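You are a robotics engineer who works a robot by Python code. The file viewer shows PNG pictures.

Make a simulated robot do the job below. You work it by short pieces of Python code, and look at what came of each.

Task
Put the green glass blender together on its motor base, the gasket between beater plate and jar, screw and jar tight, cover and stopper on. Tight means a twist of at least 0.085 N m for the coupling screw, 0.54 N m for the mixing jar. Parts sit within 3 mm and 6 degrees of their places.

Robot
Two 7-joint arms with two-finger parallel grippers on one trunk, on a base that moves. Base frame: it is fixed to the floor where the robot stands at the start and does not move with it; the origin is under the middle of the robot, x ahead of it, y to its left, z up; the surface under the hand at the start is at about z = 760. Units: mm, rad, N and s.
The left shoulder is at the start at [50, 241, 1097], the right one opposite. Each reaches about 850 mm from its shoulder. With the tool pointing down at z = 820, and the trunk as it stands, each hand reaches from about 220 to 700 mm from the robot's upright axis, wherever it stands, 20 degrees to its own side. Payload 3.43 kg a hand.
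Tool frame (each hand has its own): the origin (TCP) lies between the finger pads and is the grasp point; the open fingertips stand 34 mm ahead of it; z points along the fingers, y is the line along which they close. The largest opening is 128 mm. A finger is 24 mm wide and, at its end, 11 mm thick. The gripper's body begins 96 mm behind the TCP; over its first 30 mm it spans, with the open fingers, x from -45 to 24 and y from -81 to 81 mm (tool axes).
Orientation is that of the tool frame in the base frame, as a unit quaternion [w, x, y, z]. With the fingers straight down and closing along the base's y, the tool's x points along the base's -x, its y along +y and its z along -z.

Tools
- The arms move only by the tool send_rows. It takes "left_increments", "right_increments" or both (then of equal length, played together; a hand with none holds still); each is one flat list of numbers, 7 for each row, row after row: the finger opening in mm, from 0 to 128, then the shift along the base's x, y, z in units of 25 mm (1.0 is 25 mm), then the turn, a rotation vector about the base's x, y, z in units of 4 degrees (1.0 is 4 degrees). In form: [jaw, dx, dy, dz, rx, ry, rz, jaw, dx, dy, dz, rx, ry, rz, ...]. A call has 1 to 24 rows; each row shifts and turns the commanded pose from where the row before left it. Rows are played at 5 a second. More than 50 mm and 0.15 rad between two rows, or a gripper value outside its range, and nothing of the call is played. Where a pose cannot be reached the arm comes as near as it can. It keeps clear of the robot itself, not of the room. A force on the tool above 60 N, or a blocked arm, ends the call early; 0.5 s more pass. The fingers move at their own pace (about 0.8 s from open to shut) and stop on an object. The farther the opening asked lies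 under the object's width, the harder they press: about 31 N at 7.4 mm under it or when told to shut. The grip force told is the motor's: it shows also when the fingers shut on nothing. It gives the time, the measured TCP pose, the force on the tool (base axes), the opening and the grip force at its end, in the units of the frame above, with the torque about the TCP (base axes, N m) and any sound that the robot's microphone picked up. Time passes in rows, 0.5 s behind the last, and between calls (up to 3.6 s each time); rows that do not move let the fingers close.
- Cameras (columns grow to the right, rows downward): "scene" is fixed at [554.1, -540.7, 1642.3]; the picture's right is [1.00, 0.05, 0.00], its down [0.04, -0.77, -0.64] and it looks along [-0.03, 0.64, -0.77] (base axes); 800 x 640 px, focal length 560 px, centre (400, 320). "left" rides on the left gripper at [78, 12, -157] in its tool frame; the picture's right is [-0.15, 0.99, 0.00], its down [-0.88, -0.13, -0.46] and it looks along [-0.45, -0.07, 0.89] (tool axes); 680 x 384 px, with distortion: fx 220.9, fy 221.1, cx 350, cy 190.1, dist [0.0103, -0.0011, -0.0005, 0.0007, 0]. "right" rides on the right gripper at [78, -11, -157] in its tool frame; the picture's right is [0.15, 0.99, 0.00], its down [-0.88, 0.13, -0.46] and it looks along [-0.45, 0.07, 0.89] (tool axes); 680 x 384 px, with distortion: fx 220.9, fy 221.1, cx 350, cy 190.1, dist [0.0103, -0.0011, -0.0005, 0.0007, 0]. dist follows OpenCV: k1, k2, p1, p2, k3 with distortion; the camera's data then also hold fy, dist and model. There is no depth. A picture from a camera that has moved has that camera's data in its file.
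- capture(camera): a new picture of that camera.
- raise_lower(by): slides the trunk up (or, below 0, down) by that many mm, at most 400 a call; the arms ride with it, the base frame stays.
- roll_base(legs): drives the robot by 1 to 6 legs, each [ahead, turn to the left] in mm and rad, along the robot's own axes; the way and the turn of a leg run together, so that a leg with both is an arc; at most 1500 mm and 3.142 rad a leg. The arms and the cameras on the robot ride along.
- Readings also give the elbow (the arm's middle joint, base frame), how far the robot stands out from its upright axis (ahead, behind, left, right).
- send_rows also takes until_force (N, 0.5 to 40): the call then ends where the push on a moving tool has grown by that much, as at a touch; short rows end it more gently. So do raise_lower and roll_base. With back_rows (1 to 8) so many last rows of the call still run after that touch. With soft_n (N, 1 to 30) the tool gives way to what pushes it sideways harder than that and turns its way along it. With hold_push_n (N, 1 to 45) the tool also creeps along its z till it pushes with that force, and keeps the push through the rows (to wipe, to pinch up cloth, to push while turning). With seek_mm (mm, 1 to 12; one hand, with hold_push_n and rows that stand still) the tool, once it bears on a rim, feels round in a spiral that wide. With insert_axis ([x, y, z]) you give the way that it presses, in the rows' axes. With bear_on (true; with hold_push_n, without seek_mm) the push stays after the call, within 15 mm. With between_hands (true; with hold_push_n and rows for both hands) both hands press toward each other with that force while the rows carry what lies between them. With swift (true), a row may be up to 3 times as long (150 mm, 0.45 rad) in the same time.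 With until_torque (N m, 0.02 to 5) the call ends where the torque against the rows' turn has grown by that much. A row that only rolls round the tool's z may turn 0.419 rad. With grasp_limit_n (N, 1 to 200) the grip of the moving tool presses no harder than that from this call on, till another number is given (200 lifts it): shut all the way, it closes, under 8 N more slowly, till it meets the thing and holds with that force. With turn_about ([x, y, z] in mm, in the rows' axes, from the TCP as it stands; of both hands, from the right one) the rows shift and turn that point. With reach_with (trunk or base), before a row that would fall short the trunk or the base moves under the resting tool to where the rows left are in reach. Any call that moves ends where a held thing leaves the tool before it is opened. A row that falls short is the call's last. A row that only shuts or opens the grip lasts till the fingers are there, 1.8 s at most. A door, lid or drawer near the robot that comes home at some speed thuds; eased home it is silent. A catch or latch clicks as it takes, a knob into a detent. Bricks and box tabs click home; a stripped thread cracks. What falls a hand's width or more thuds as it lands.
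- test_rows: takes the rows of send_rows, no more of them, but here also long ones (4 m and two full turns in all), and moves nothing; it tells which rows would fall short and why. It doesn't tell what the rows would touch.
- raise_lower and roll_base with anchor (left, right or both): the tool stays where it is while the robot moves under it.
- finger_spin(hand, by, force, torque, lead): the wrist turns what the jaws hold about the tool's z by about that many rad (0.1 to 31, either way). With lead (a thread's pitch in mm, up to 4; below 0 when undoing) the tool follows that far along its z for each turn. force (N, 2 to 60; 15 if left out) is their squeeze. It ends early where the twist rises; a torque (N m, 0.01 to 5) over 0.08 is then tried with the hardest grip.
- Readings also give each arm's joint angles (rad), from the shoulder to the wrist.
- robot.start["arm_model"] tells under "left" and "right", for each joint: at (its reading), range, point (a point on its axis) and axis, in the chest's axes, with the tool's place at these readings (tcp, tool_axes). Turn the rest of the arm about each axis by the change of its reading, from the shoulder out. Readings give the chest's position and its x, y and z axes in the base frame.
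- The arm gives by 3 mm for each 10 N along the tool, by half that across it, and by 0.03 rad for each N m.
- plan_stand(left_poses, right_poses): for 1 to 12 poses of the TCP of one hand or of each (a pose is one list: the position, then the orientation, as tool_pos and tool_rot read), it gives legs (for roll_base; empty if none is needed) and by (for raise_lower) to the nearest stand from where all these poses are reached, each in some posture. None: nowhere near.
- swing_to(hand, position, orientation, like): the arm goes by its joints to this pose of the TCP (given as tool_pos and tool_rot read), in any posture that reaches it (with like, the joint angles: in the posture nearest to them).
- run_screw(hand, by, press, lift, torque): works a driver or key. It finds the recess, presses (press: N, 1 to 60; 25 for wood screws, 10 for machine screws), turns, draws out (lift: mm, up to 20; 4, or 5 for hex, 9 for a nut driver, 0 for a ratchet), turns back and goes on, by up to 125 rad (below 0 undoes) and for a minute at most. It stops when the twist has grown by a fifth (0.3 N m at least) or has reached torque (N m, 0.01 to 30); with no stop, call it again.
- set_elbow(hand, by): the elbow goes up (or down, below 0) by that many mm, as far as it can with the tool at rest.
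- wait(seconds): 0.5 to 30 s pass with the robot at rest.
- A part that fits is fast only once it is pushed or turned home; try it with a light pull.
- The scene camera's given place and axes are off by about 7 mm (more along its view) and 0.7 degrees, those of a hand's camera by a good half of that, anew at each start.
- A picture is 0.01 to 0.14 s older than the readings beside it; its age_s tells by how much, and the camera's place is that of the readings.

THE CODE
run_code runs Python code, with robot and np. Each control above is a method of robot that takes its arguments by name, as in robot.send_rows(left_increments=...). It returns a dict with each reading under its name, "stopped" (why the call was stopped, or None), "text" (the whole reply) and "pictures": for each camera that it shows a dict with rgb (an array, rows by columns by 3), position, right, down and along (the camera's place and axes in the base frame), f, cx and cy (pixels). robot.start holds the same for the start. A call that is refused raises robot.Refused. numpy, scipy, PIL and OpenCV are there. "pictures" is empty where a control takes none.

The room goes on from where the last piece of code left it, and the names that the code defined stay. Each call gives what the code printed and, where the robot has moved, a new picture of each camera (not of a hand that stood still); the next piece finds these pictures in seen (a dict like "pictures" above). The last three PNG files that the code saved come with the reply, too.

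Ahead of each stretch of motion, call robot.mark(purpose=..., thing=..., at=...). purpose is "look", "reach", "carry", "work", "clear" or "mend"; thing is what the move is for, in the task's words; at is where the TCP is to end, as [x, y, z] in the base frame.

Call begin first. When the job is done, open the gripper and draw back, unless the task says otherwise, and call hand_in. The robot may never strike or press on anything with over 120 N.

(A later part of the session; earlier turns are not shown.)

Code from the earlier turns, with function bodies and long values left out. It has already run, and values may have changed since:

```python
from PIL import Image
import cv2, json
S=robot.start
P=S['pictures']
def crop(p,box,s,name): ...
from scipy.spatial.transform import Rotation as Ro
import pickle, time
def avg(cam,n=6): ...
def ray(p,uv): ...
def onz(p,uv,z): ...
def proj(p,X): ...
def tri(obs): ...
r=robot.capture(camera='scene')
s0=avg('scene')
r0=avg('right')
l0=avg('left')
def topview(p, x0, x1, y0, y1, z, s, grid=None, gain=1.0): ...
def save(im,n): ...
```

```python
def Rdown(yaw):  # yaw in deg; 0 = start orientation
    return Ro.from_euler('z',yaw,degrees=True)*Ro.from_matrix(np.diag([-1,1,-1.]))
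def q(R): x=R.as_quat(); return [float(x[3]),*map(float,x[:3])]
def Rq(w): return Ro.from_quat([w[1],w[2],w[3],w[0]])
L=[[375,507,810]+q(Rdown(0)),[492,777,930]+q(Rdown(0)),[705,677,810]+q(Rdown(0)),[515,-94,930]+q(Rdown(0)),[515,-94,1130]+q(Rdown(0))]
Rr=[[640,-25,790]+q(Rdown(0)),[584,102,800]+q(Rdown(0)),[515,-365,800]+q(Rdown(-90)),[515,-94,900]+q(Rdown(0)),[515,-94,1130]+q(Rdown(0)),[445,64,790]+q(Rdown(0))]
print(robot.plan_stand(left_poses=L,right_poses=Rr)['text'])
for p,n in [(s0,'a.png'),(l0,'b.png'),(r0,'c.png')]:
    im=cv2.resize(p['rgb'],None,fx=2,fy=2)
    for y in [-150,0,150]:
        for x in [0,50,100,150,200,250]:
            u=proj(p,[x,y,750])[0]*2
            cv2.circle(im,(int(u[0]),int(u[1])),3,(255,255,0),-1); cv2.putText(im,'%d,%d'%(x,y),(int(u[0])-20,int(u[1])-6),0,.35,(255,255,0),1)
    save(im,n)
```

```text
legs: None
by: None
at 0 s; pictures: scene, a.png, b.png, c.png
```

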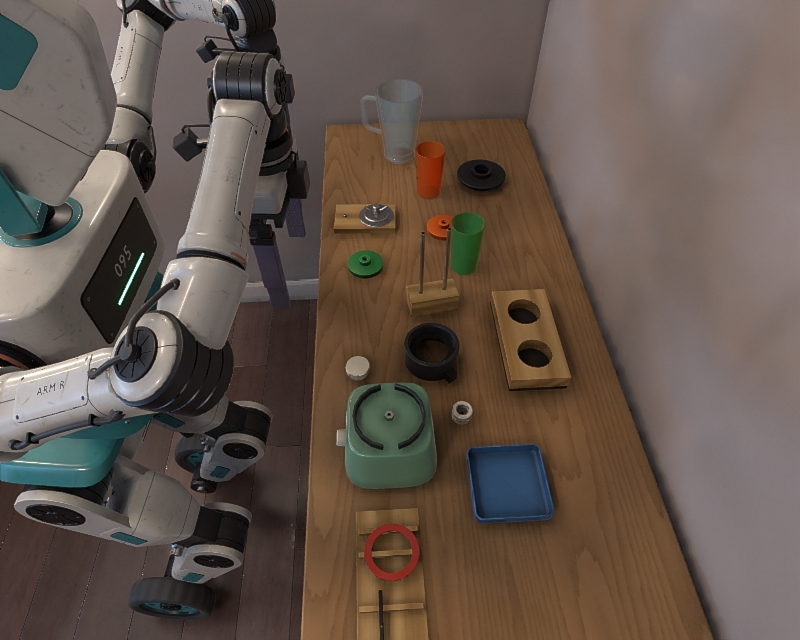

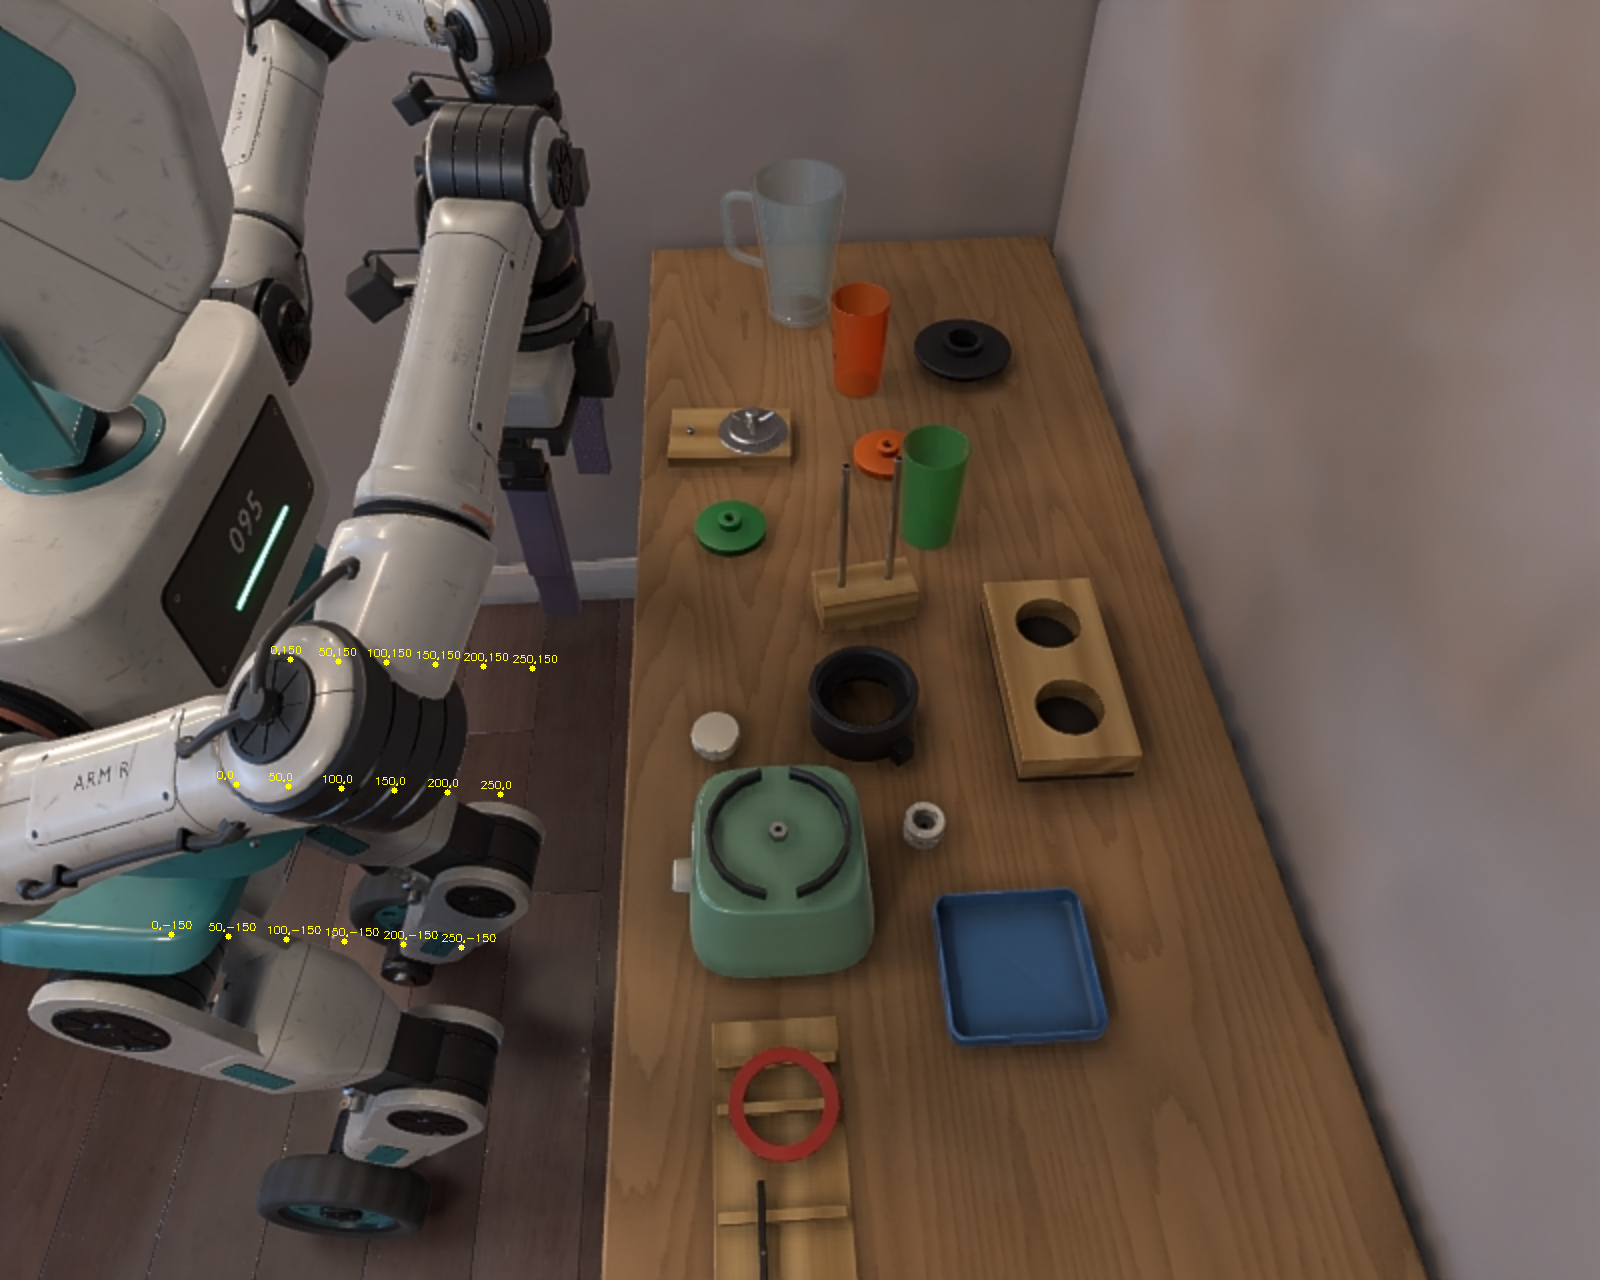

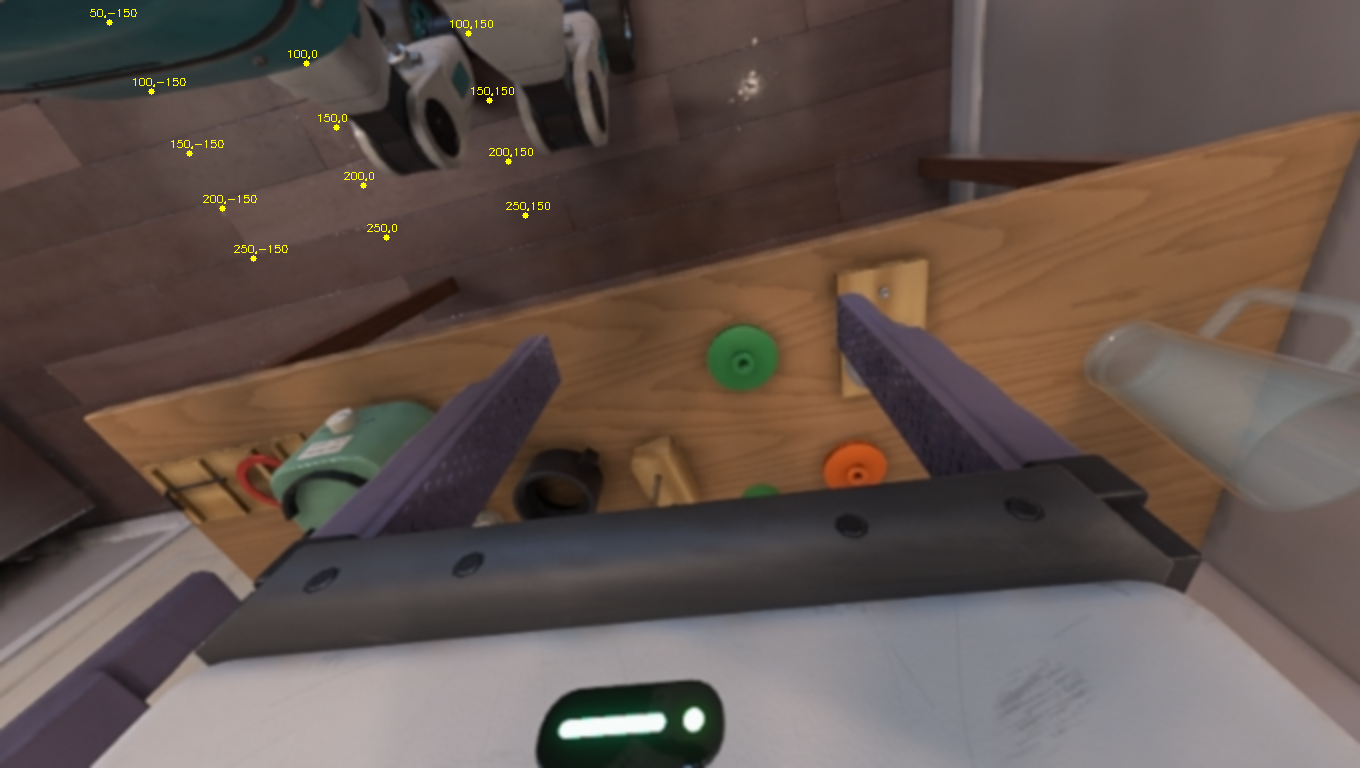

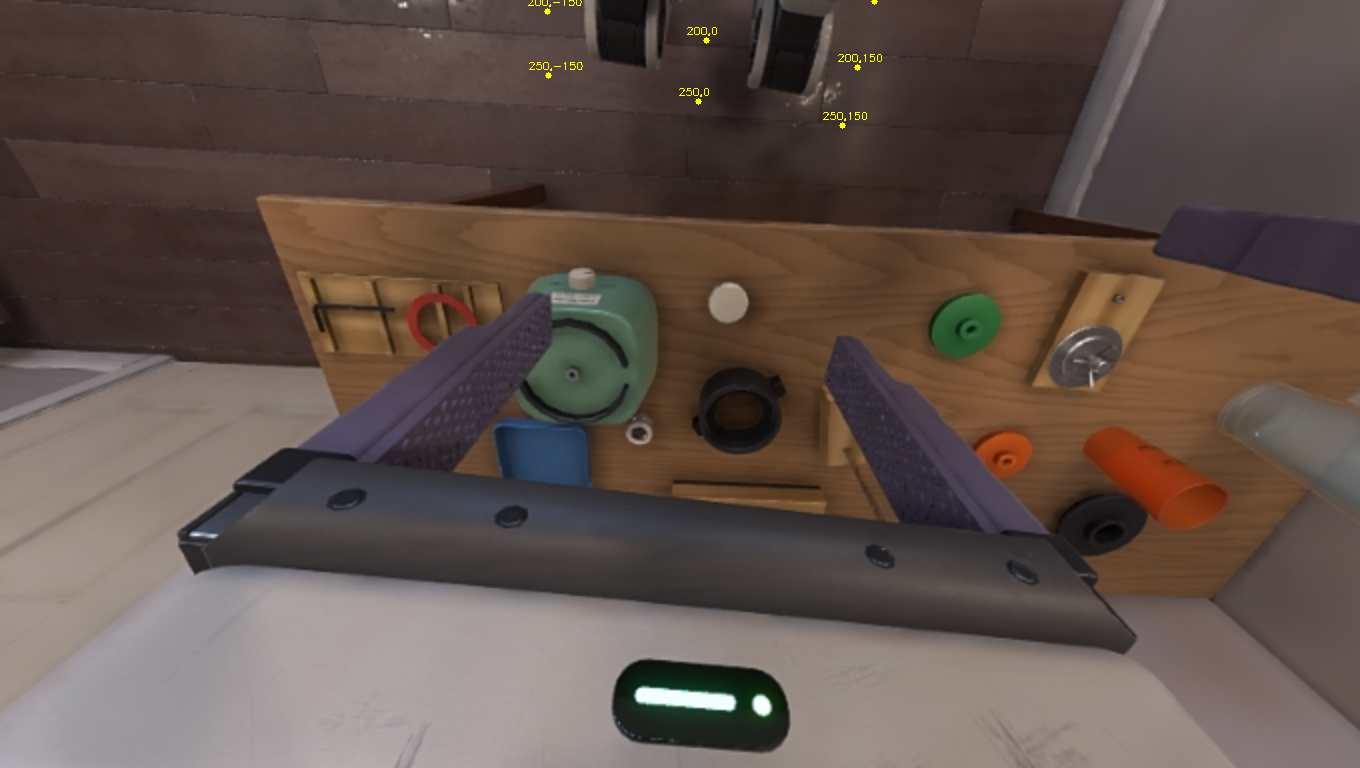

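```python
AM=S['arm_model']
def fk(h,qv,full=False):
    m=AM[h]; R=np.eye(3); t=np.zeros(3); pts=[]; axs=[]
    for i in range(7):
        a=np.array(m['axis'][i]); a=a/np.linalg.norm(a); p=np.array(m['point'][i])
        pts.append(R@p+t); axs.append(R@a)
        th=qv[i]-m['at'][i]; K=np.array([[0,-a[2],a[1]],[a[2],0,-a[0]],[-a[1],a[0],0]])
        Ri=np.eye(3)+np.sin(th)*K+(1-np.cos(th))*K@K
        t=R@(p-Ri@p)+t; R=R@Ri
    P_=R@np.array(m['tcp'])+t; RR=R@np.array(m['tool_axes']).T
    return (P_,RR,np.array(pts),np.array(axs)) if full else (P_,RR)
def ik(h,p,R,q0,chest=(0,0,1097,0),it=100):
    C=Ro.from_euler('z',chest[3]).as_matrix(); p=C.T@(np.array(p,float)-np.array(chest[:3])); Rm=C.T@R.as_matrix()
    rg=np.array(AM[h]['range']); qv=np.array(q0,float)
    for i in range(it):
        P_,RR,pts,axs=fk(h,qv,True)
        e=np.r_[(p-P_)/300,Ro.from_matrix(Rm@RR.T).as_rotvec()]
        if np.linalg.norm(e)<1e-4: break
        J=np.r_[np.cross(axs,P_-pts).T/300,axs.T]
        dq=J.T@np.linalg.solve(J@J.T+1e-3*np.eye(6),e); dq*=min(1,.3/np.abs(dq).max())
        qv=np.clip(qv+dq,rg[:,0]+.02,rg[:,1]-.02)
    return qv,np.linalg.norm(e)
for h in AM:
    qq=np.array(AM[h]['at']); qq[3]=0.035; P_,RR,pts,axs=fk(h,qq,True); print(h,np.linalg.norm(pts[5]-pts[1]))
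print(robot.plan_stand(left_poses=[L[0],L[3]],right_poses=Rr)['text'])
print(robot.plan_stand(left_poses=[L[0],L[1],L[3]],right_poses=Rr)['text'])
print(robot.plan_stand(left_poses=[L[0],L[1],L[3],L[4]],right_poses=Rr)['text'])
print(robot.plan_stand(left_poses=[L[1],L[2],L[4]])['text'])
print(robot.plan_stand(left_poses=[L[1],L[2]])['text'])
def test(h,wps,st=None):
    st=st or S
    p=np.array(st[h+'_tool_pos']);R=Rq(st[h+'_tool_rot']);rows=[]
    for pp,RR in wps:
        pp=np.array(pp,float); rows+=[100,*((pp-p)/25),*((RR*R.inv()).as_rotvec(degrees=True)/4)];p,R=pp,RR
    return robot.test_rows(**{h+'_increments':[float(v) for v in rows]})
for d in [560,580,600,620]:
    print(d,test('left',[([400,300,1000],Rdown(0)),([50+d,241,860],Rdown(0))])['text'])
print(test('left',[([450,200,1000],Rdown(0)),([515,-94,980],Rdown(0))])['text'])
print(test('right',[([640,-25,900],Rdown(0)),([640,-25,790],Rdown(0))]))
```

```text
left 610.5555422904885
right 610.6256083304205
legs: [[0.0, -0.464], [167.7, 0.0], [0.0, 0.726]]
by: 100.0
legs: None
by: None
legs: None
by: None
legs: [[0.0, 1.326], [309.2, 0.0], [0.0, -2.374]]
by: 100.0
legs: [[0.0, 1.107], [335.4, 0.0], [0.0, -1.368]]
by: 0.0
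560 left hand would fall short: row 2 (row 2: joint 1, 2 at its end (1 is at the shoulder); short by 64.0 mm and 0.0 rad; another posture of the arm reaches the last pose; with reach_with the robot looks for a place from which the rows are in reach)
580 left hand would fall short: row 2 (row 2: joint 1, 2 at its end (1 is at the shoulder); short by 82.0 mm and 0.0 rad; another posture of the arm reaches the last pose; with reach_with the robot looks for a place from which the rows are in reach)
600 left hand would fall short: row 2 (row 2: joint 1, 2 at its end (1 is at the shoulder); short by 101.0 mm and 0.0 rad; another posture of the arm reaches the last pose; with reach_with the robot looks for a place from which the rows are in reach)
620 left hand would fall short: row 2 (row 2: joint 1, 2 at its end (1 is at the shoulder); short by 120.0 mm and 0.0 rad; no clear posture reaches the last pose from here; it does with the base 100.0 mm ahead and 0.0 to the left; it does with the tool turned by [0.0, -0.262, 0.0] rad about the base axes; with reach_with the robot looks for a place from which the rows are in reach)
left hand would fall short: row 2 (row 2: joint 1, 2 at its end (1 is at the shoulder); short by 246.0 mm and 0.0 rad; no clear posture reaches the last pose from here; it does with the tool turned by [-0.262, 0.0, 0.0] rad about the base axes; with reach_with the robot looks for a place from which the rows are in reach)
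{'stopped': None, 'text': "right hand would fall short: row 1, 2 (row 1: the arm would meet the robot's body; short by 29.0 mm and 0.0 rad; no clear posture reaches the last pose from here; it does with the base 100.0 mm ahead and 0.0 to the left; it does with the tool turned by [0.367, -0.367, 0.0] rad about the base axes; with reach_with the robot looks for a place from which the rows are in reach)", 'right hand would fall short': "row 1, 2 (row 1: the arm would meet the robot's body; short by 29.0 mm and 0.0 rad; no clear posture reaches the last pose from here; it does with the base 100.0 mm ahead and 0.0 to the left; it does with the tool turned by [0.367, -0.367, 0.0] rad about the base axes; with reach_with the robot looks for a place from which the rows are in reach)", 'pictures': {}}
at 0 s; pictures: scene
```

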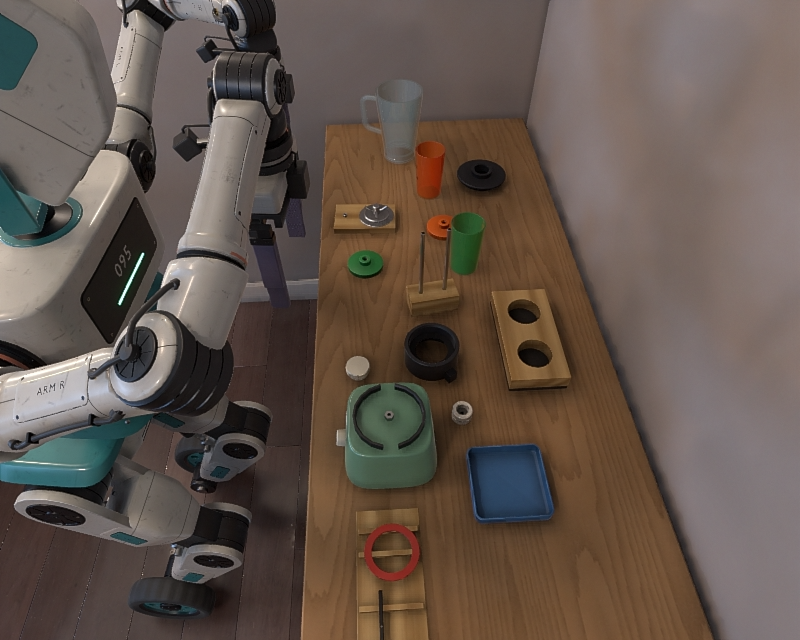

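```python
import re
t0=time.time()
for z in [720,800,900,1000,1100]:
    print('z',z)
    for x in [620,560,500,440,380,320,260]:
        line=''
        for y in [200,150,100,50,0,-100,-200,-300,-400,-500,-600,-700]:
            t=test('right',[([380,-150,(z+1120)/2],Rdown(0)),([x,y,z],Rdown(0))])['text']
            if 'fall short' not in t: c='  ok '
            elif 'another posture' in t: c='  p  '
            elif 'no clear' in t: c='  .  '
            else: c='  t  '
            line+=c
        print(x,line)
    if time.time()-t0>100: break
print(time.time()-t0)
```

```text
z 720
620   .    .    .    .    .    ok   ok   ok   p    .    .    .  
560   .    .    .    ok   ok   ok   ok   ok   ok   p    .    .  
500   .    .    ok   ok   ok   ok   ok   ok   ok   p    p    .  
440   .    t    ok   ok   ok   ok   ok   ok   ok   ok   p    t  
380   .    ok   ok   ok   ok   ok   ok   ok   ok   ok   p    p  
320   .    ok   ok   ok   ok   ok   ok   ok   ok   ok   p    p  
260   .    ok   ok   ok   ok   ok   ok   ok   ok   ok   p    p  
z 800
620   .    .    .    .    .    ok   ok   ok   p    .    .    .  
560   .    .    .    ok   ok   ok   ok   ok   ok   p    .    .  
500   .    .    ok   ok   ok   ok   ok   ok   ok   p    p    .  
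440   .    ok   ok   ok   ok   ok   ok   ok   ok   ok   p    p  
380   .    ok   ok   ok   ok   ok   ok   ok   ok   ok   p    p  
320   .    ok   ok   ok   ok   ok   ok   ok   ok   ok   p    p  
260   .    ok   ok   ok   ok   ok   ok   ok   ok   ok   p    p  
z 900
620   .    .    .    .    .    ok   ok   ok   p    .    .    .  
560   .    .    .    ok   ok   ok   ok   ok   ok   p    .    .  
500   .    .    ok   ok   ok   ok   ok   ok   ok   p    p    .  
440   .    ok   ok   ok   ok   ok   ok   ok   ok   ok   p    p  
380   .    ok   ok   ok   ok   ok   ok   ok   ok   ok   p    p  
320   .    ok   ok   ok   ok   ok   ok   ok   ok   ok   p    p  
260   .    ok   ok   ok   ok   ok   t    t    ok   ok   p    p  
z 1000
620   .    .    .    .    .    ok   ok   ok   p    .    .    .  
560   .    .    .    ok   ok   ok   ok   ok   ok   p    .    .  
500   .    .    ok   ok   ok   ok   ok   ok   ok   p    p    .  
440   .    t    ok   ok   ok   ok   ok   ok   ok   ok   p    t  
380   .    ok   ok   ok   ok   ok   ok   ok   ok   ok   p    p  
320   .    ok   ok   ok   ok   ok   ok   ok   ok   p    p    p  
260   .    ok   ok   ok   ok   ok   ok   ok   ok   p    p    p  
127.80765080451965
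at 0 s; pictures: scene
```

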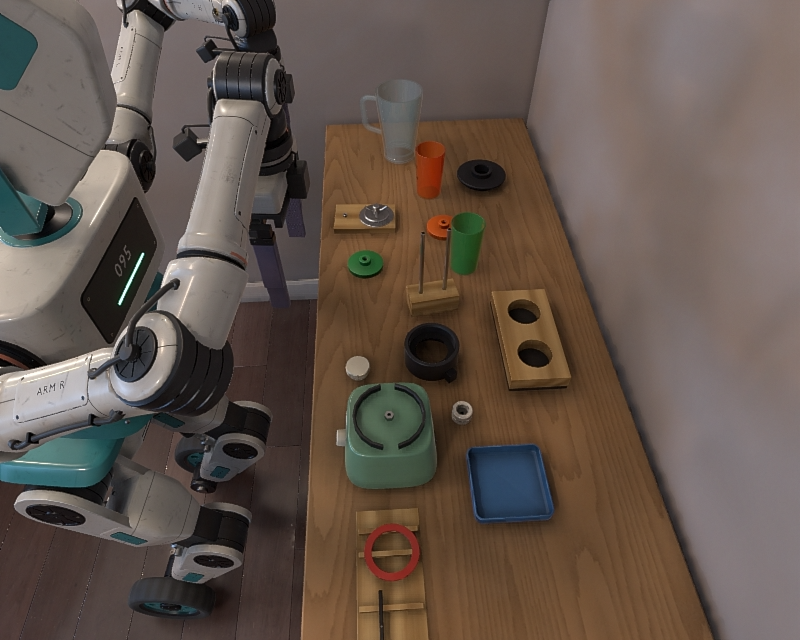

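```python
st=(155,95,np.radians(-12))
def rel(p,st,dz=0):
    v=Ro.from_euler('z',-st[2]).apply([p[0]-st[0],p[1]-st[1],p[2]-dz]); return v
for n,p,h,dz in [('screw',(375,507,810),'l',0),('beater',(448,512,820),'l',0),('jar',(492,777,940),'l',0),('jar up',(492,777,1140),'l',100),('cover',(705,677,810),'l',0),('cover',(705,677,810),'l',70),('baseL',(515,-94,960),'l',0),('topL',(515,-94,1170),'l',70),('topL',(515,-94,1170),'l',120),('topR',(515,-94,1190),'r',70),('key',(515,-365,810),'r',0),('collar',(584,102,800),'r',0),('coupling',(640,-25,790),'r',0)]:
    v=rel(p,st,dz); w=v.copy()
    if h=='l': w[1]*=-1
    yaw=-130 if w[1]<-300 else -45
    print(n,v,test('right',[([400,-150,(w[2]+1120)/2],Rdown(yaw/2)),(w,Rdown(yaw))])['text'])
```

```text
screw [129.53 448.74 810.  ] right hand would fall short: row 2 (row 2: joint 4 at its end (1 is at the shoulder); short by 217.0 mm and 0.576 rad; another posture of the arm reaches the last pose; with reach_with the robot looks for a place from which the rows are in reach)
beater [199.9  468.81 820.  ] every row is in reach
jar [187.84 737.16 940.  ] every row is in reach
jar up [ 187.84  737.16 1040.  ] right hand would fall short: row 2 (row 2: joint 1, 6 at its end (1 is at the shoulder); short by 349.0 mm and 0.628 rad; another posture of the arm reaches the last pose; with reach_with the robot looks for a place from which the rows are in reach)
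cover [416.98 683.63 810.  ] every row is in reach
cover [416.98 683.63 740.  ] every row is in reach
baseL [ 391.43 -110.02  960.  ] every row is in reach
topL [ 391.43 -110.02 1100.  ] every row is in reach
topL [ 391.43 -110.02 1050.  ] every row is in reach
topR [ 391.43 -110.02 1120.  ] every row is in reach
key [ 447.77 -375.1   810.  ] every row is in reach
collar [418.17  96.04 800.  ] every row is in reach
coupling [499.35 -16.54 790.  ] every row is in reach
at 0 s; pictures: scene
```

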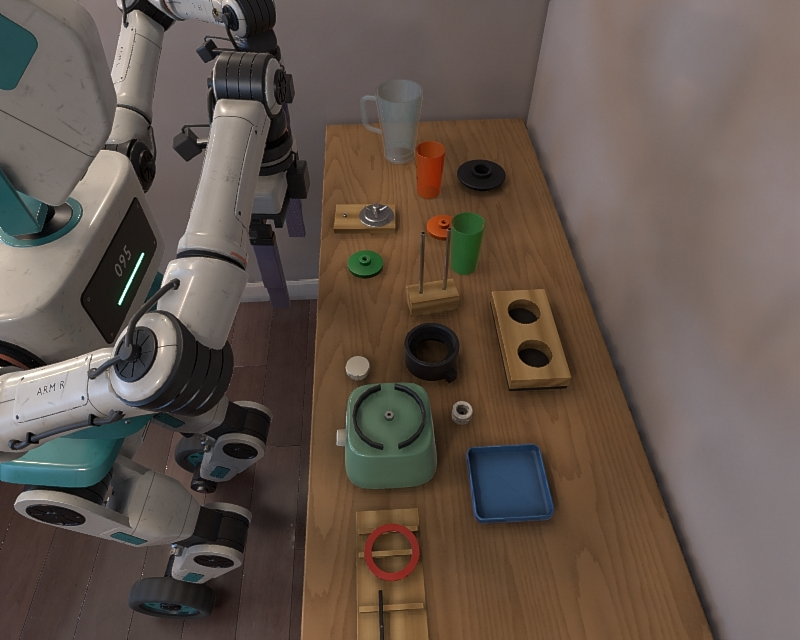

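```python
for h in AM:
    qq=np.array(AM[h]['at']); qq[3]=2.5; P_,RR,pts,axs=fk(h,qq,True); print(h,np.linalg.norm(pts[5]-pts[1]))
for dz in [0,70,120]:
  for n,p in [('screw',(375,507,810)),('screw up',(375,507,900)),('jar up',(492,777,1130))]:
    v=rel(p,st,dz); w=v.copy(); w[1]*=-1
    print(dz,n,v,test('right',[([480,-200,(w[2]+1120)/2],Rdown(-60)),([380,-520,w[2]],Rdown(-130)),(w,Rdown(-170))])['text'])
print(test('left',[([375,507,900],Rdown(50)),([375,507,810],Rdown(50))])['text'])
```

```text
left 230.47584367166118
right 230.34737042211006
0 screw [129.53 448.74 810.  ] every row is in reach
0 screw up [129.53 448.74 900.  ] every row is in reach
0 jar up [ 187.84  737.16 1130.  ] right hand would fall short: row 3 (row 3: joint 1, 3, 6 at its end (1 is at the shoulder); short by 265.0 mm and 0.628 rad; another posture of the arm reaches the last pose; with reach_with the robot looks for a place from which the rows are in reach)
70 screw [129.53 448.74 740.  ] every row is in reach
70 screw up [129.53 448.74 830.  ] every row is in reach
70 jar up [ 187.84  737.16 1060.  ] right hand would fall short: row 3 (row 3: joint 1, 3, 6 at its end (1 is at the shoulder); short by 248.0 mm and 0.593 rad; another posture of the arm reaches the last pose; with reach_with the robot looks for a place from which the rows are in reach)
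120 screw [129.53 448.74 690.  ] every row is in reach
120 screw up [129.53 448.74 780.  ] every row is in reach
120 jar up [ 187.84  737.16 1010.  ] right hand would fall short: row 3 (row 3: joint 1, 3, 6 at its end (1 is at the shoulder); short by 237.0 mm and 0.576 rad; another posture of the arm reaches the last pose; with reach_with the robot looks for a place from which the rows are in reach)
every row is in reach
at 0 s; pictures: scene
```

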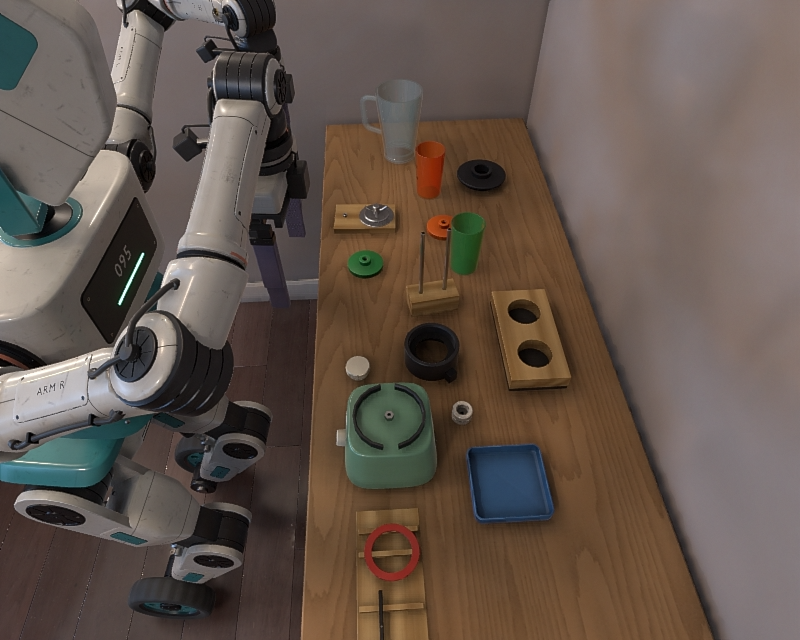

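```python
views=[]
def addview(p,st,name):
    p=dict(p); h=p['cam']
    if h!='scene':
        p['tcp']=np.array(st[h+'_tool_pos']); p['rot']=Rq(st[h+'_tool_rot']); p['gap']=st[h+'_finger_gap']
    p['name']=name; p['st']={k:v for k,v in st.items() if k not in('pictures',)}; views.append(p); V[name]=p; return p
V={}
addview(s0,S,'s0');addview(r0,S,'r0');addview(l0,S,'l0')
robot.mark(purpose='reach',thing='coupling',at=[640,-25,795])
a=np.arctan2(97,156)
cur=robot.roll_base(legs=[[0,float(a)],[183,0],[0,float(-a-np.radians(12))]])
print(cur['text'])
if not cur['stopped']:
    cur=robot.raise_lower(by=70); print(cur['text'])
```

```text
time_s: 5.2
left_tool_pos: [516.5, 357.3, 1074.6]
left_tool_rot: [0.0, 0.098, 0.995, 0.001]
left_contact_force: [-0.3, -0.9, 1.2]
left_moment: [0.01, 0.03, 0.0]
left_finger_gap: 127.8
left_grasp_force: 0.0
left_joint angles: [-0.009, 2.065, 0.548, 2.103, -0.871, 1.719, -2.412]
left_elbow: [328.4, 583.8, 1252.6]
right_tool_pos: [526.9, 45.1, 1120.0]
right_tool_rot: [-0.001, 0.102, 0.995, 0.0]
right_contact_force: [0.7, 0.2, 0.2]
right_moment: [-0.01, -0.05, 0.0]
right_finger_gap: 128.0
right_grasp_force: 0.1
right_joint angles: [1.988, 0.086, -1.223, 1.417, -1.183, 1.984, -1.651]
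right_elbow: [430.1, -212.7, 1227.5]
trunk travel left (down, up): [-269.0, 132.0]
robot x, y, heading: [157.9, 100.7, -0.198]
stands out: [417.0, 280.0, 583.0, 313.0]
chest position: [158.6, 97.9, 1096.4]
chest axes: [[0.9801, -0.1986, 0.0001], [0.1986, 0.9801, -0.0003], [0.0, 0.0003, 1.0]]
time_s: 6.5
left_tool_pos: [514.6, 356.5, 1144.2]
left_tool_rot: [0.0, 0.099, 0.995, 0.001]
left_contact_force: [0.3, -0.1, 0.1]
left_moment: [0.01, -0.01, 0.02]
left_finger_gap: 127.8
left_grasp_force: 0.0
left_joint angles: [-0.009, 2.063, 0.548, 2.103, -0.871, 1.721, -2.41]
left_elbow: [325.1, 584.8, 1321.0]
right_tool_pos: [526.9, 44.2, 1190.1]
right_tool_rot: [-0.001, 0.102, 0.995, 0.0]
right_contact_force: [0.4, 0.2, -0.4]
right_moment: [0.02, 0.0, 0.01]
right_finger_gap: 128.0
right_grasp_force: 0.0
right_joint angles: [1.99, 0.087, -1.225, 1.417, -1.182, 1.983, -1.651]
right_elbow: [431.8, -214.0, 1299.7]
trunk travel left (down, up): [-339.0, 62.0]
robot x, y, heading: [157.9, 100.7, -0.198]
stands out: [417.0, 280.0, 583.0, 314.0]
chest position: [158.6, 98.6, 1166.0]
chest axes: [[0.98, -0.1989, -0.0002], [0.1989, 0.98, -0.0001], [0.0002, 0.0, 1.0]]
at 7 s; pictures: scene, right, left
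```

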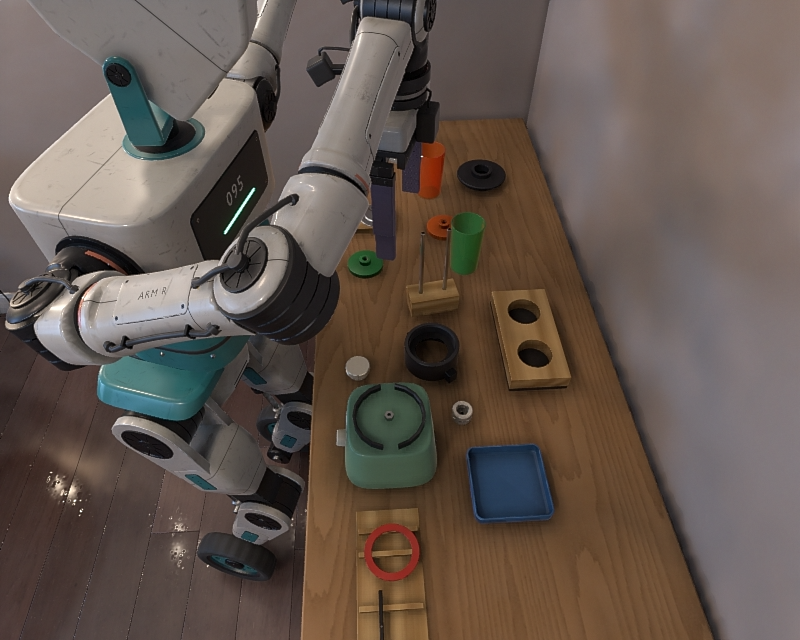

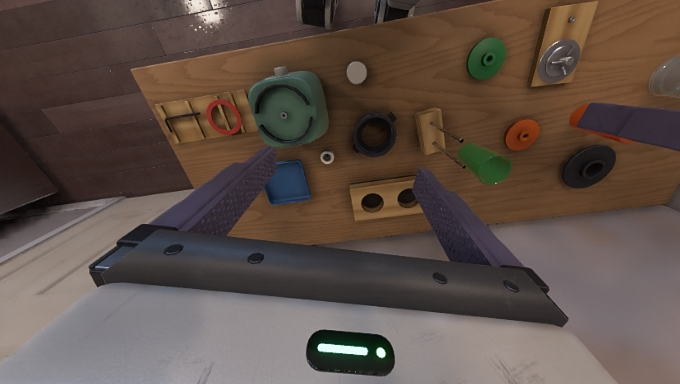

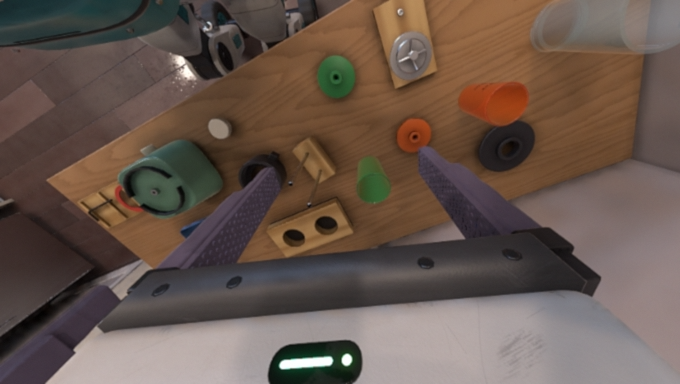

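```python
def look(h,name,n=5):
    return addview(avg(h,n),cur,name)
look('right','r1');look('left','l1');look('scene','s1')
cmd={h:dict(p=np.array(cur[h+'_tool_pos']),R=Rq(cur[h+'_tool_rot']),j=128.) for h in('left','right')}
cmd['right']['p']=np.array([526.9,44.6,1190.0]); cmd['right']['R']=Rdown(np.degrees(-2*np.arcsin(.102)))
cmd['left']['p']=np.array([515.5,356.9,1144.4]); cmd['left']['R']=Rdown(np.degrees(-2*np.arcsin(.0985)))
def plan(h,wps,v=40,w=7.5,n=None,ease=True):
    c=cmd[h]; pts=[(c['p'],c['R'],c['j'])]
    for wp in wps:
        p,R,j=(list(wp)+[None,None])[:3]
        pts.append((pts[-1][0] if p is None else np.array(p,float),pts[-1][1] if R is None else R,pts[-1][2] if j is None else j))
    seg=[max(np.linalg.norm(b[0]-a[0])/v,np.degrees((b[1]*a[1].inv()).magnitude())/w,1e-6) for a,b in zip(pts,pts[1:])]
    T=np.r_[0,np.cumsum(seg)]
    nn=max(1,int(np.ceil(T[-1]+(2 if ease and T[-1]>1 else 0))))
    n=n or nn
    wt=np.ones(n)
    if ease and n>=4: wt[[0,-1]]=1/3; wt[[1,-2]]=2/3
    ts=np.cumsum(wt)/wt.sum()*T[-1]; out=[]
    for t in ts:
        i=min(np.searchsorted(T,t,side='right')-1,len(seg)-1); u=min(1,(t-T[i])/seg[i]); a,b=pts[i],pts[i+1]
        out.append((a[0]+(b[0]-a[0])*u,Ro.from_rotvec((b[1]*a[1].inv()).as_rotvec()*u)*a[1],a[2]+(b[2]-a[2])*u))
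    return out
def torows(h,tr,c=None):
    c=c or cmd[h]; p,R=c['p'],c['R']; rows=[]
    for pp,RR,j in tr:
        rows+=[j,*((pp-p)/25),*((RR*R.inv()).as_rotvec(degrees=True)/4)]; p,R=pp,RR
    return [float(x) for x in rows]
def yawof(R): m=R.as_matrix(); return np.degrees(np.arctan2(-m[1,0],-m[0,0]))
log=[]
def rep(hs=('left','right')):
    for h in hs:
        p=np.array(cur[h+'_tool_pos']);R=Rq(cur[h+'_tool_rot'])
        print(h,'pos',p,'err',p-cmd[h]['p'],'rerr',(R*cmd[h]['R'].inv()).as_rotvec(degrees=True),'yaw %.1f'%yawof(R),'\n  F',cur[h+'_contact_force'],'M',cur[h+'_moment'],'gap',cur[h+'_finger_gap'],'grip',cur[h+'_grasp_force'],'q',cur[h+'_joint angles'],'elbow',cur[h+'_elbow'])
    known=set(S.keys())
    print('t',cur['time_s'],'stopped',cur['stopped'],'chest',cur['chest position'],{k:v for k,v in cur.items() if k not in known})
def sync(h):
    cmd[h]['p']=np.array(cur[h+'_tool_pos']); cmd[h]['R']=Rq(cur[h+'_tool_rot'])
def go(left=None,right=None,v=40,w=7.5,ease=True,dry=False,hold=0,quiet=False,**kw):
    global cur
    W={h:x for h,x in(('left',left),('right',right)) if x is not None}
    n=max(len(plan(h,x,v,w,None,ease)) for h,x in W.items())
    tr={h:plan(h,x,v,w,n,ease) for h,x in W.items()}
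    for h in tr: tr[h]+= [tr[h][-1]]*hold
    n+=hold
    if dry:
        idx=np.unique(np.linspace(0,n-1,min(n,24)).round().astype(int))
        t=robot.test_rows(**{h+'_increments':torows(h,[tr[h][i] for i in idx]) for h in tr})['text']; print(n,'rows:',t); return 'fall short' not in t
    for k in range(0,n,24):
        cur=robot.send_rows(**{h+'_increments':torows(h,tr[h][k:k+24]) for h in tr},**kw)
        for h in tr:
            p,R,j=tr[h][k:k+24][-1]; cmd[h]=dict(p=p,R=R,j=j)
        log.append(({h:dict(cmd[h]) for h in cmd},{a:b for a,b in cur.items() if a!='pictures'}))
        if cur['stopped']: break
    if not quiet or cur['stopped']: rep(tr.keys())
    return not cur['stopped']
W=[([618,-32,940],Rdown(-20),64)]
if go(right=W,dry=True):
    robot.mark(purpose='reach',thing='coupling',at=[640,-25,797])
    go(right=W); p=look('right','r2')
    save(topview(p,495,535,-114,-74,869.6,20,10),'a.png')
    save(topview(p,610,670,-55,5,779,14,10),'b.png')
```

```text
9 rows: every row is in reach
right pos [618.8 -31.2 941.1] err [0.8 0.8 1.1] rerr [0.04 0.23 0.3 ] yaw -19.7 
  F [-0.5, 0.0, -0.2] M [0.0, 0.02, 0.0] gap 64.1 grip 0.0 q [1.712, 0.278, -1.731, 1.494, -1.421, 1.464, -1.799] elbow [441.7, -271.9, 1207.5]
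t 8.7 stopped None chest [158.2, 98.2, 1166.0] {"right joints allow a turn about the tool's z of": [4.887, -1.222]}
at 9 s; pictures: scene, right, a.png, b.png
```

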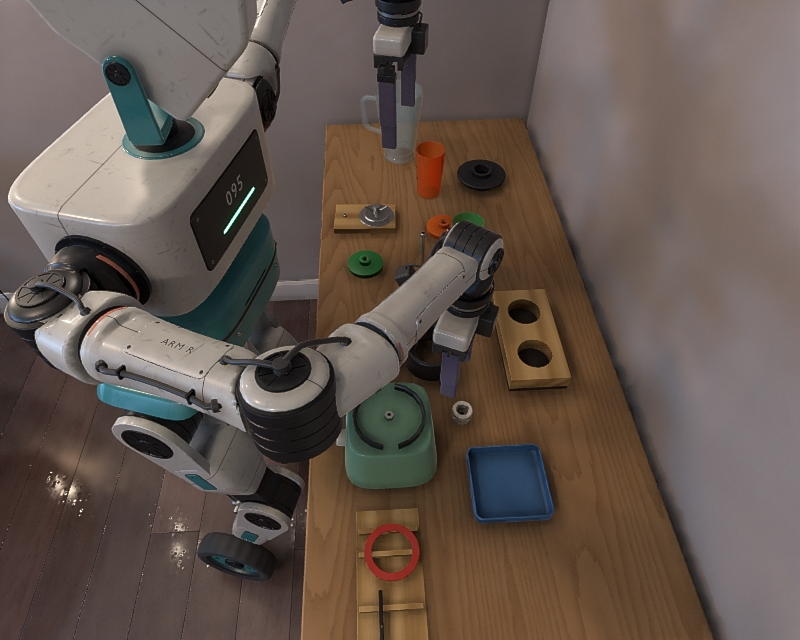

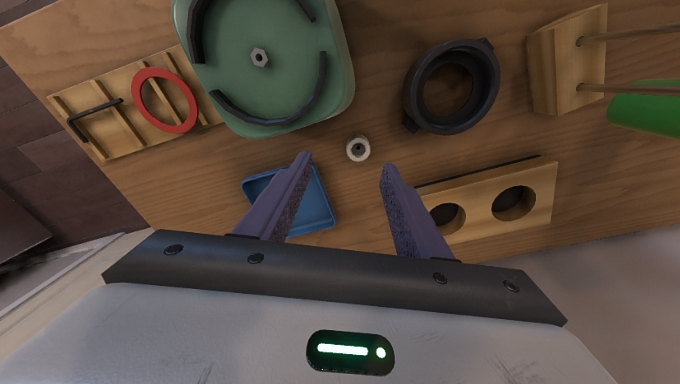

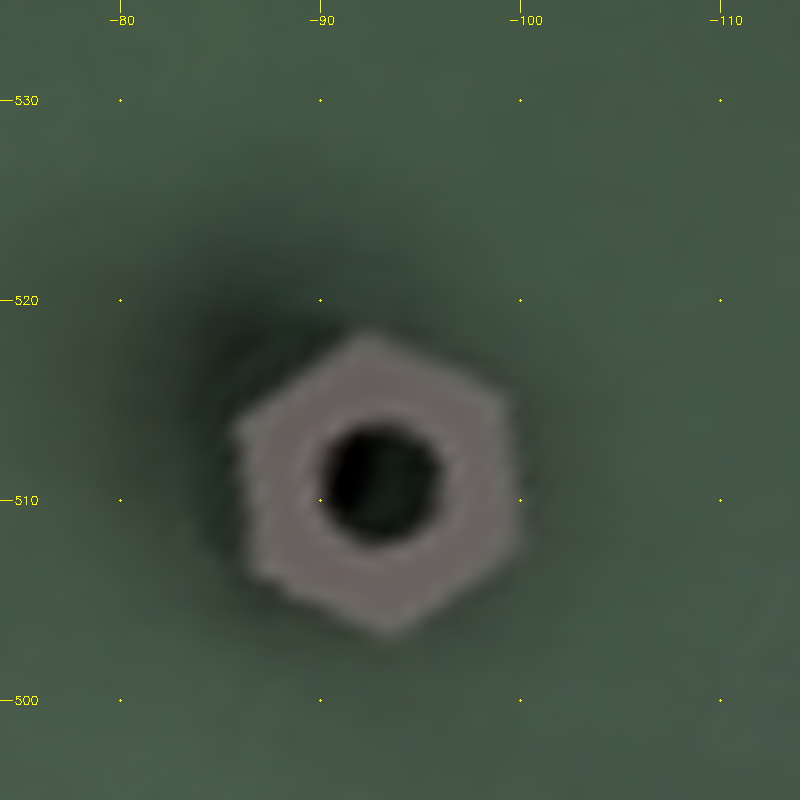

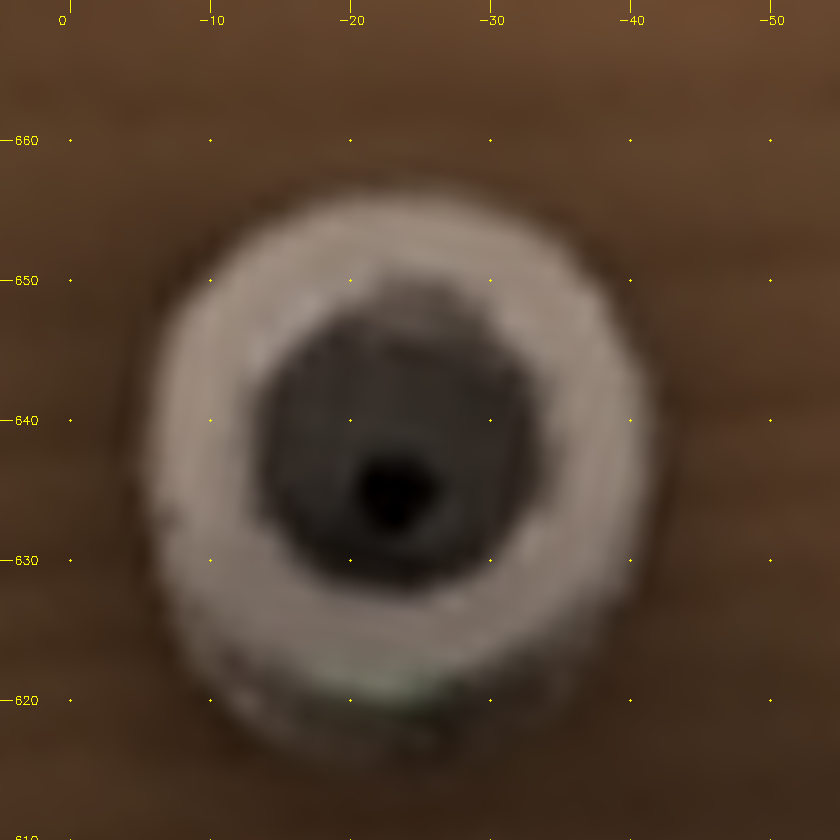

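```python
def zoom(p,c,half,s,pts=None,gain=1.,lines=None):
    hx,hy=(half,half) if np.isscalar(half) else half
    M=np.array([[1/s,0,c[0]-hx-.5+.5/s],[0,1/s,c[1]-hy-.5+.5/s]])
    im=cv2.warpAffine(p['rgb'],M,(int(2*hx*s),int(2*hy*s)),flags=cv2.INTER_CUBIC|cv2.WARP_INVERSE_MAP)
    if gain!=1: im=(255*(im/255.)**(1/gain)).astype(np.uint8)
    im=np.ascontiguousarray(im); o=np.array([c[0]-hx,c[1]-hy])
    if pts is not None:
        for u in pts: cv2.circle(im,tuple(((u-o)*s).round().astype(int).tolist()),2,(255,255,0),-1)
    if lines is not None:
        for l in lines: cv2.polylines(im,[((l-o)*s*16-8).round().astype(np.int32)],False,(0,255,255),1,cv2.LINE_AA,4)
    return im
def fing(p,g=None,tip=34,wd=12):
    g=g or p['gap']; out=[]
    for sg in(-1,1):
        X=np.array([[wd,sg*g/2,-30],[wd,sg*g/2,tip],[-wd,sg*g/2,tip],[-wd,sg*g/2,-30]])
        out.append(proj(p,p['tcp']+p['rot'].apply(X)))
    return out
for n in['r0','r1','r2','l0','l1']:
    p=V[n]; Ri=p['rot'].inv(); print(n,Ri.apply(p['position']-p['tcp']),[Ri.apply(p[k]).round(4).tolist() for k in('right','down','along')])
save(np.vstack([zoom(V[n],(350,180),(110,40),7,lines=fing(V[n]),gain=1.4) for n in['r1','r2']]),'a.png')
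save(np.vstack([zoom(V[n],(350,180),(110,40),7,lines=fing(V[n]),gain=1.4) for n in['l0','l1']]),'b.png')
save(np.hstack([zoom(V['r2'],(450,85),60,6,gain=1.8),zoom(V['r2'],(125,110),(80,60),6,gain=1.3)]),'c.png')
```

```text
r0 [  76.58  -10.35 -158.2 ] [[0.1457, 0.9893, 0.002], [-0.8804, 0.1306, -0.456], [-0.4514, 0.0647, 0.89]]
r1 [  77.07  -12.57 -156.94] [[0.149, 0.9888, -0.001], [-0.8796, 0.132, -0.457], [-0.4518, 0.069, 0.8895]]
r2 [  77.92  -12.06 -157.39] [[0.1455, 0.9894, 0.0013], [-0.8802, 0.13, -0.4563], [-0.4517, 0.0651, 0.8898]]
l0 [  78.1   10.9 -157.2] [[-0.1472, 0.9891, -0.001], [-0.8801, -0.1315, -0.4562], [-0.4514, -0.0663, 0.8899]]
l1 [  77.82   12.32 -157.06] [[-0.1487, 0.9889, 0.0037], [-0.8809, -0.1307, -0.4548], [-0.4493, -0.0709, 0.8906]]
at 9 s; pictures: a.png, b.png, c.png
```

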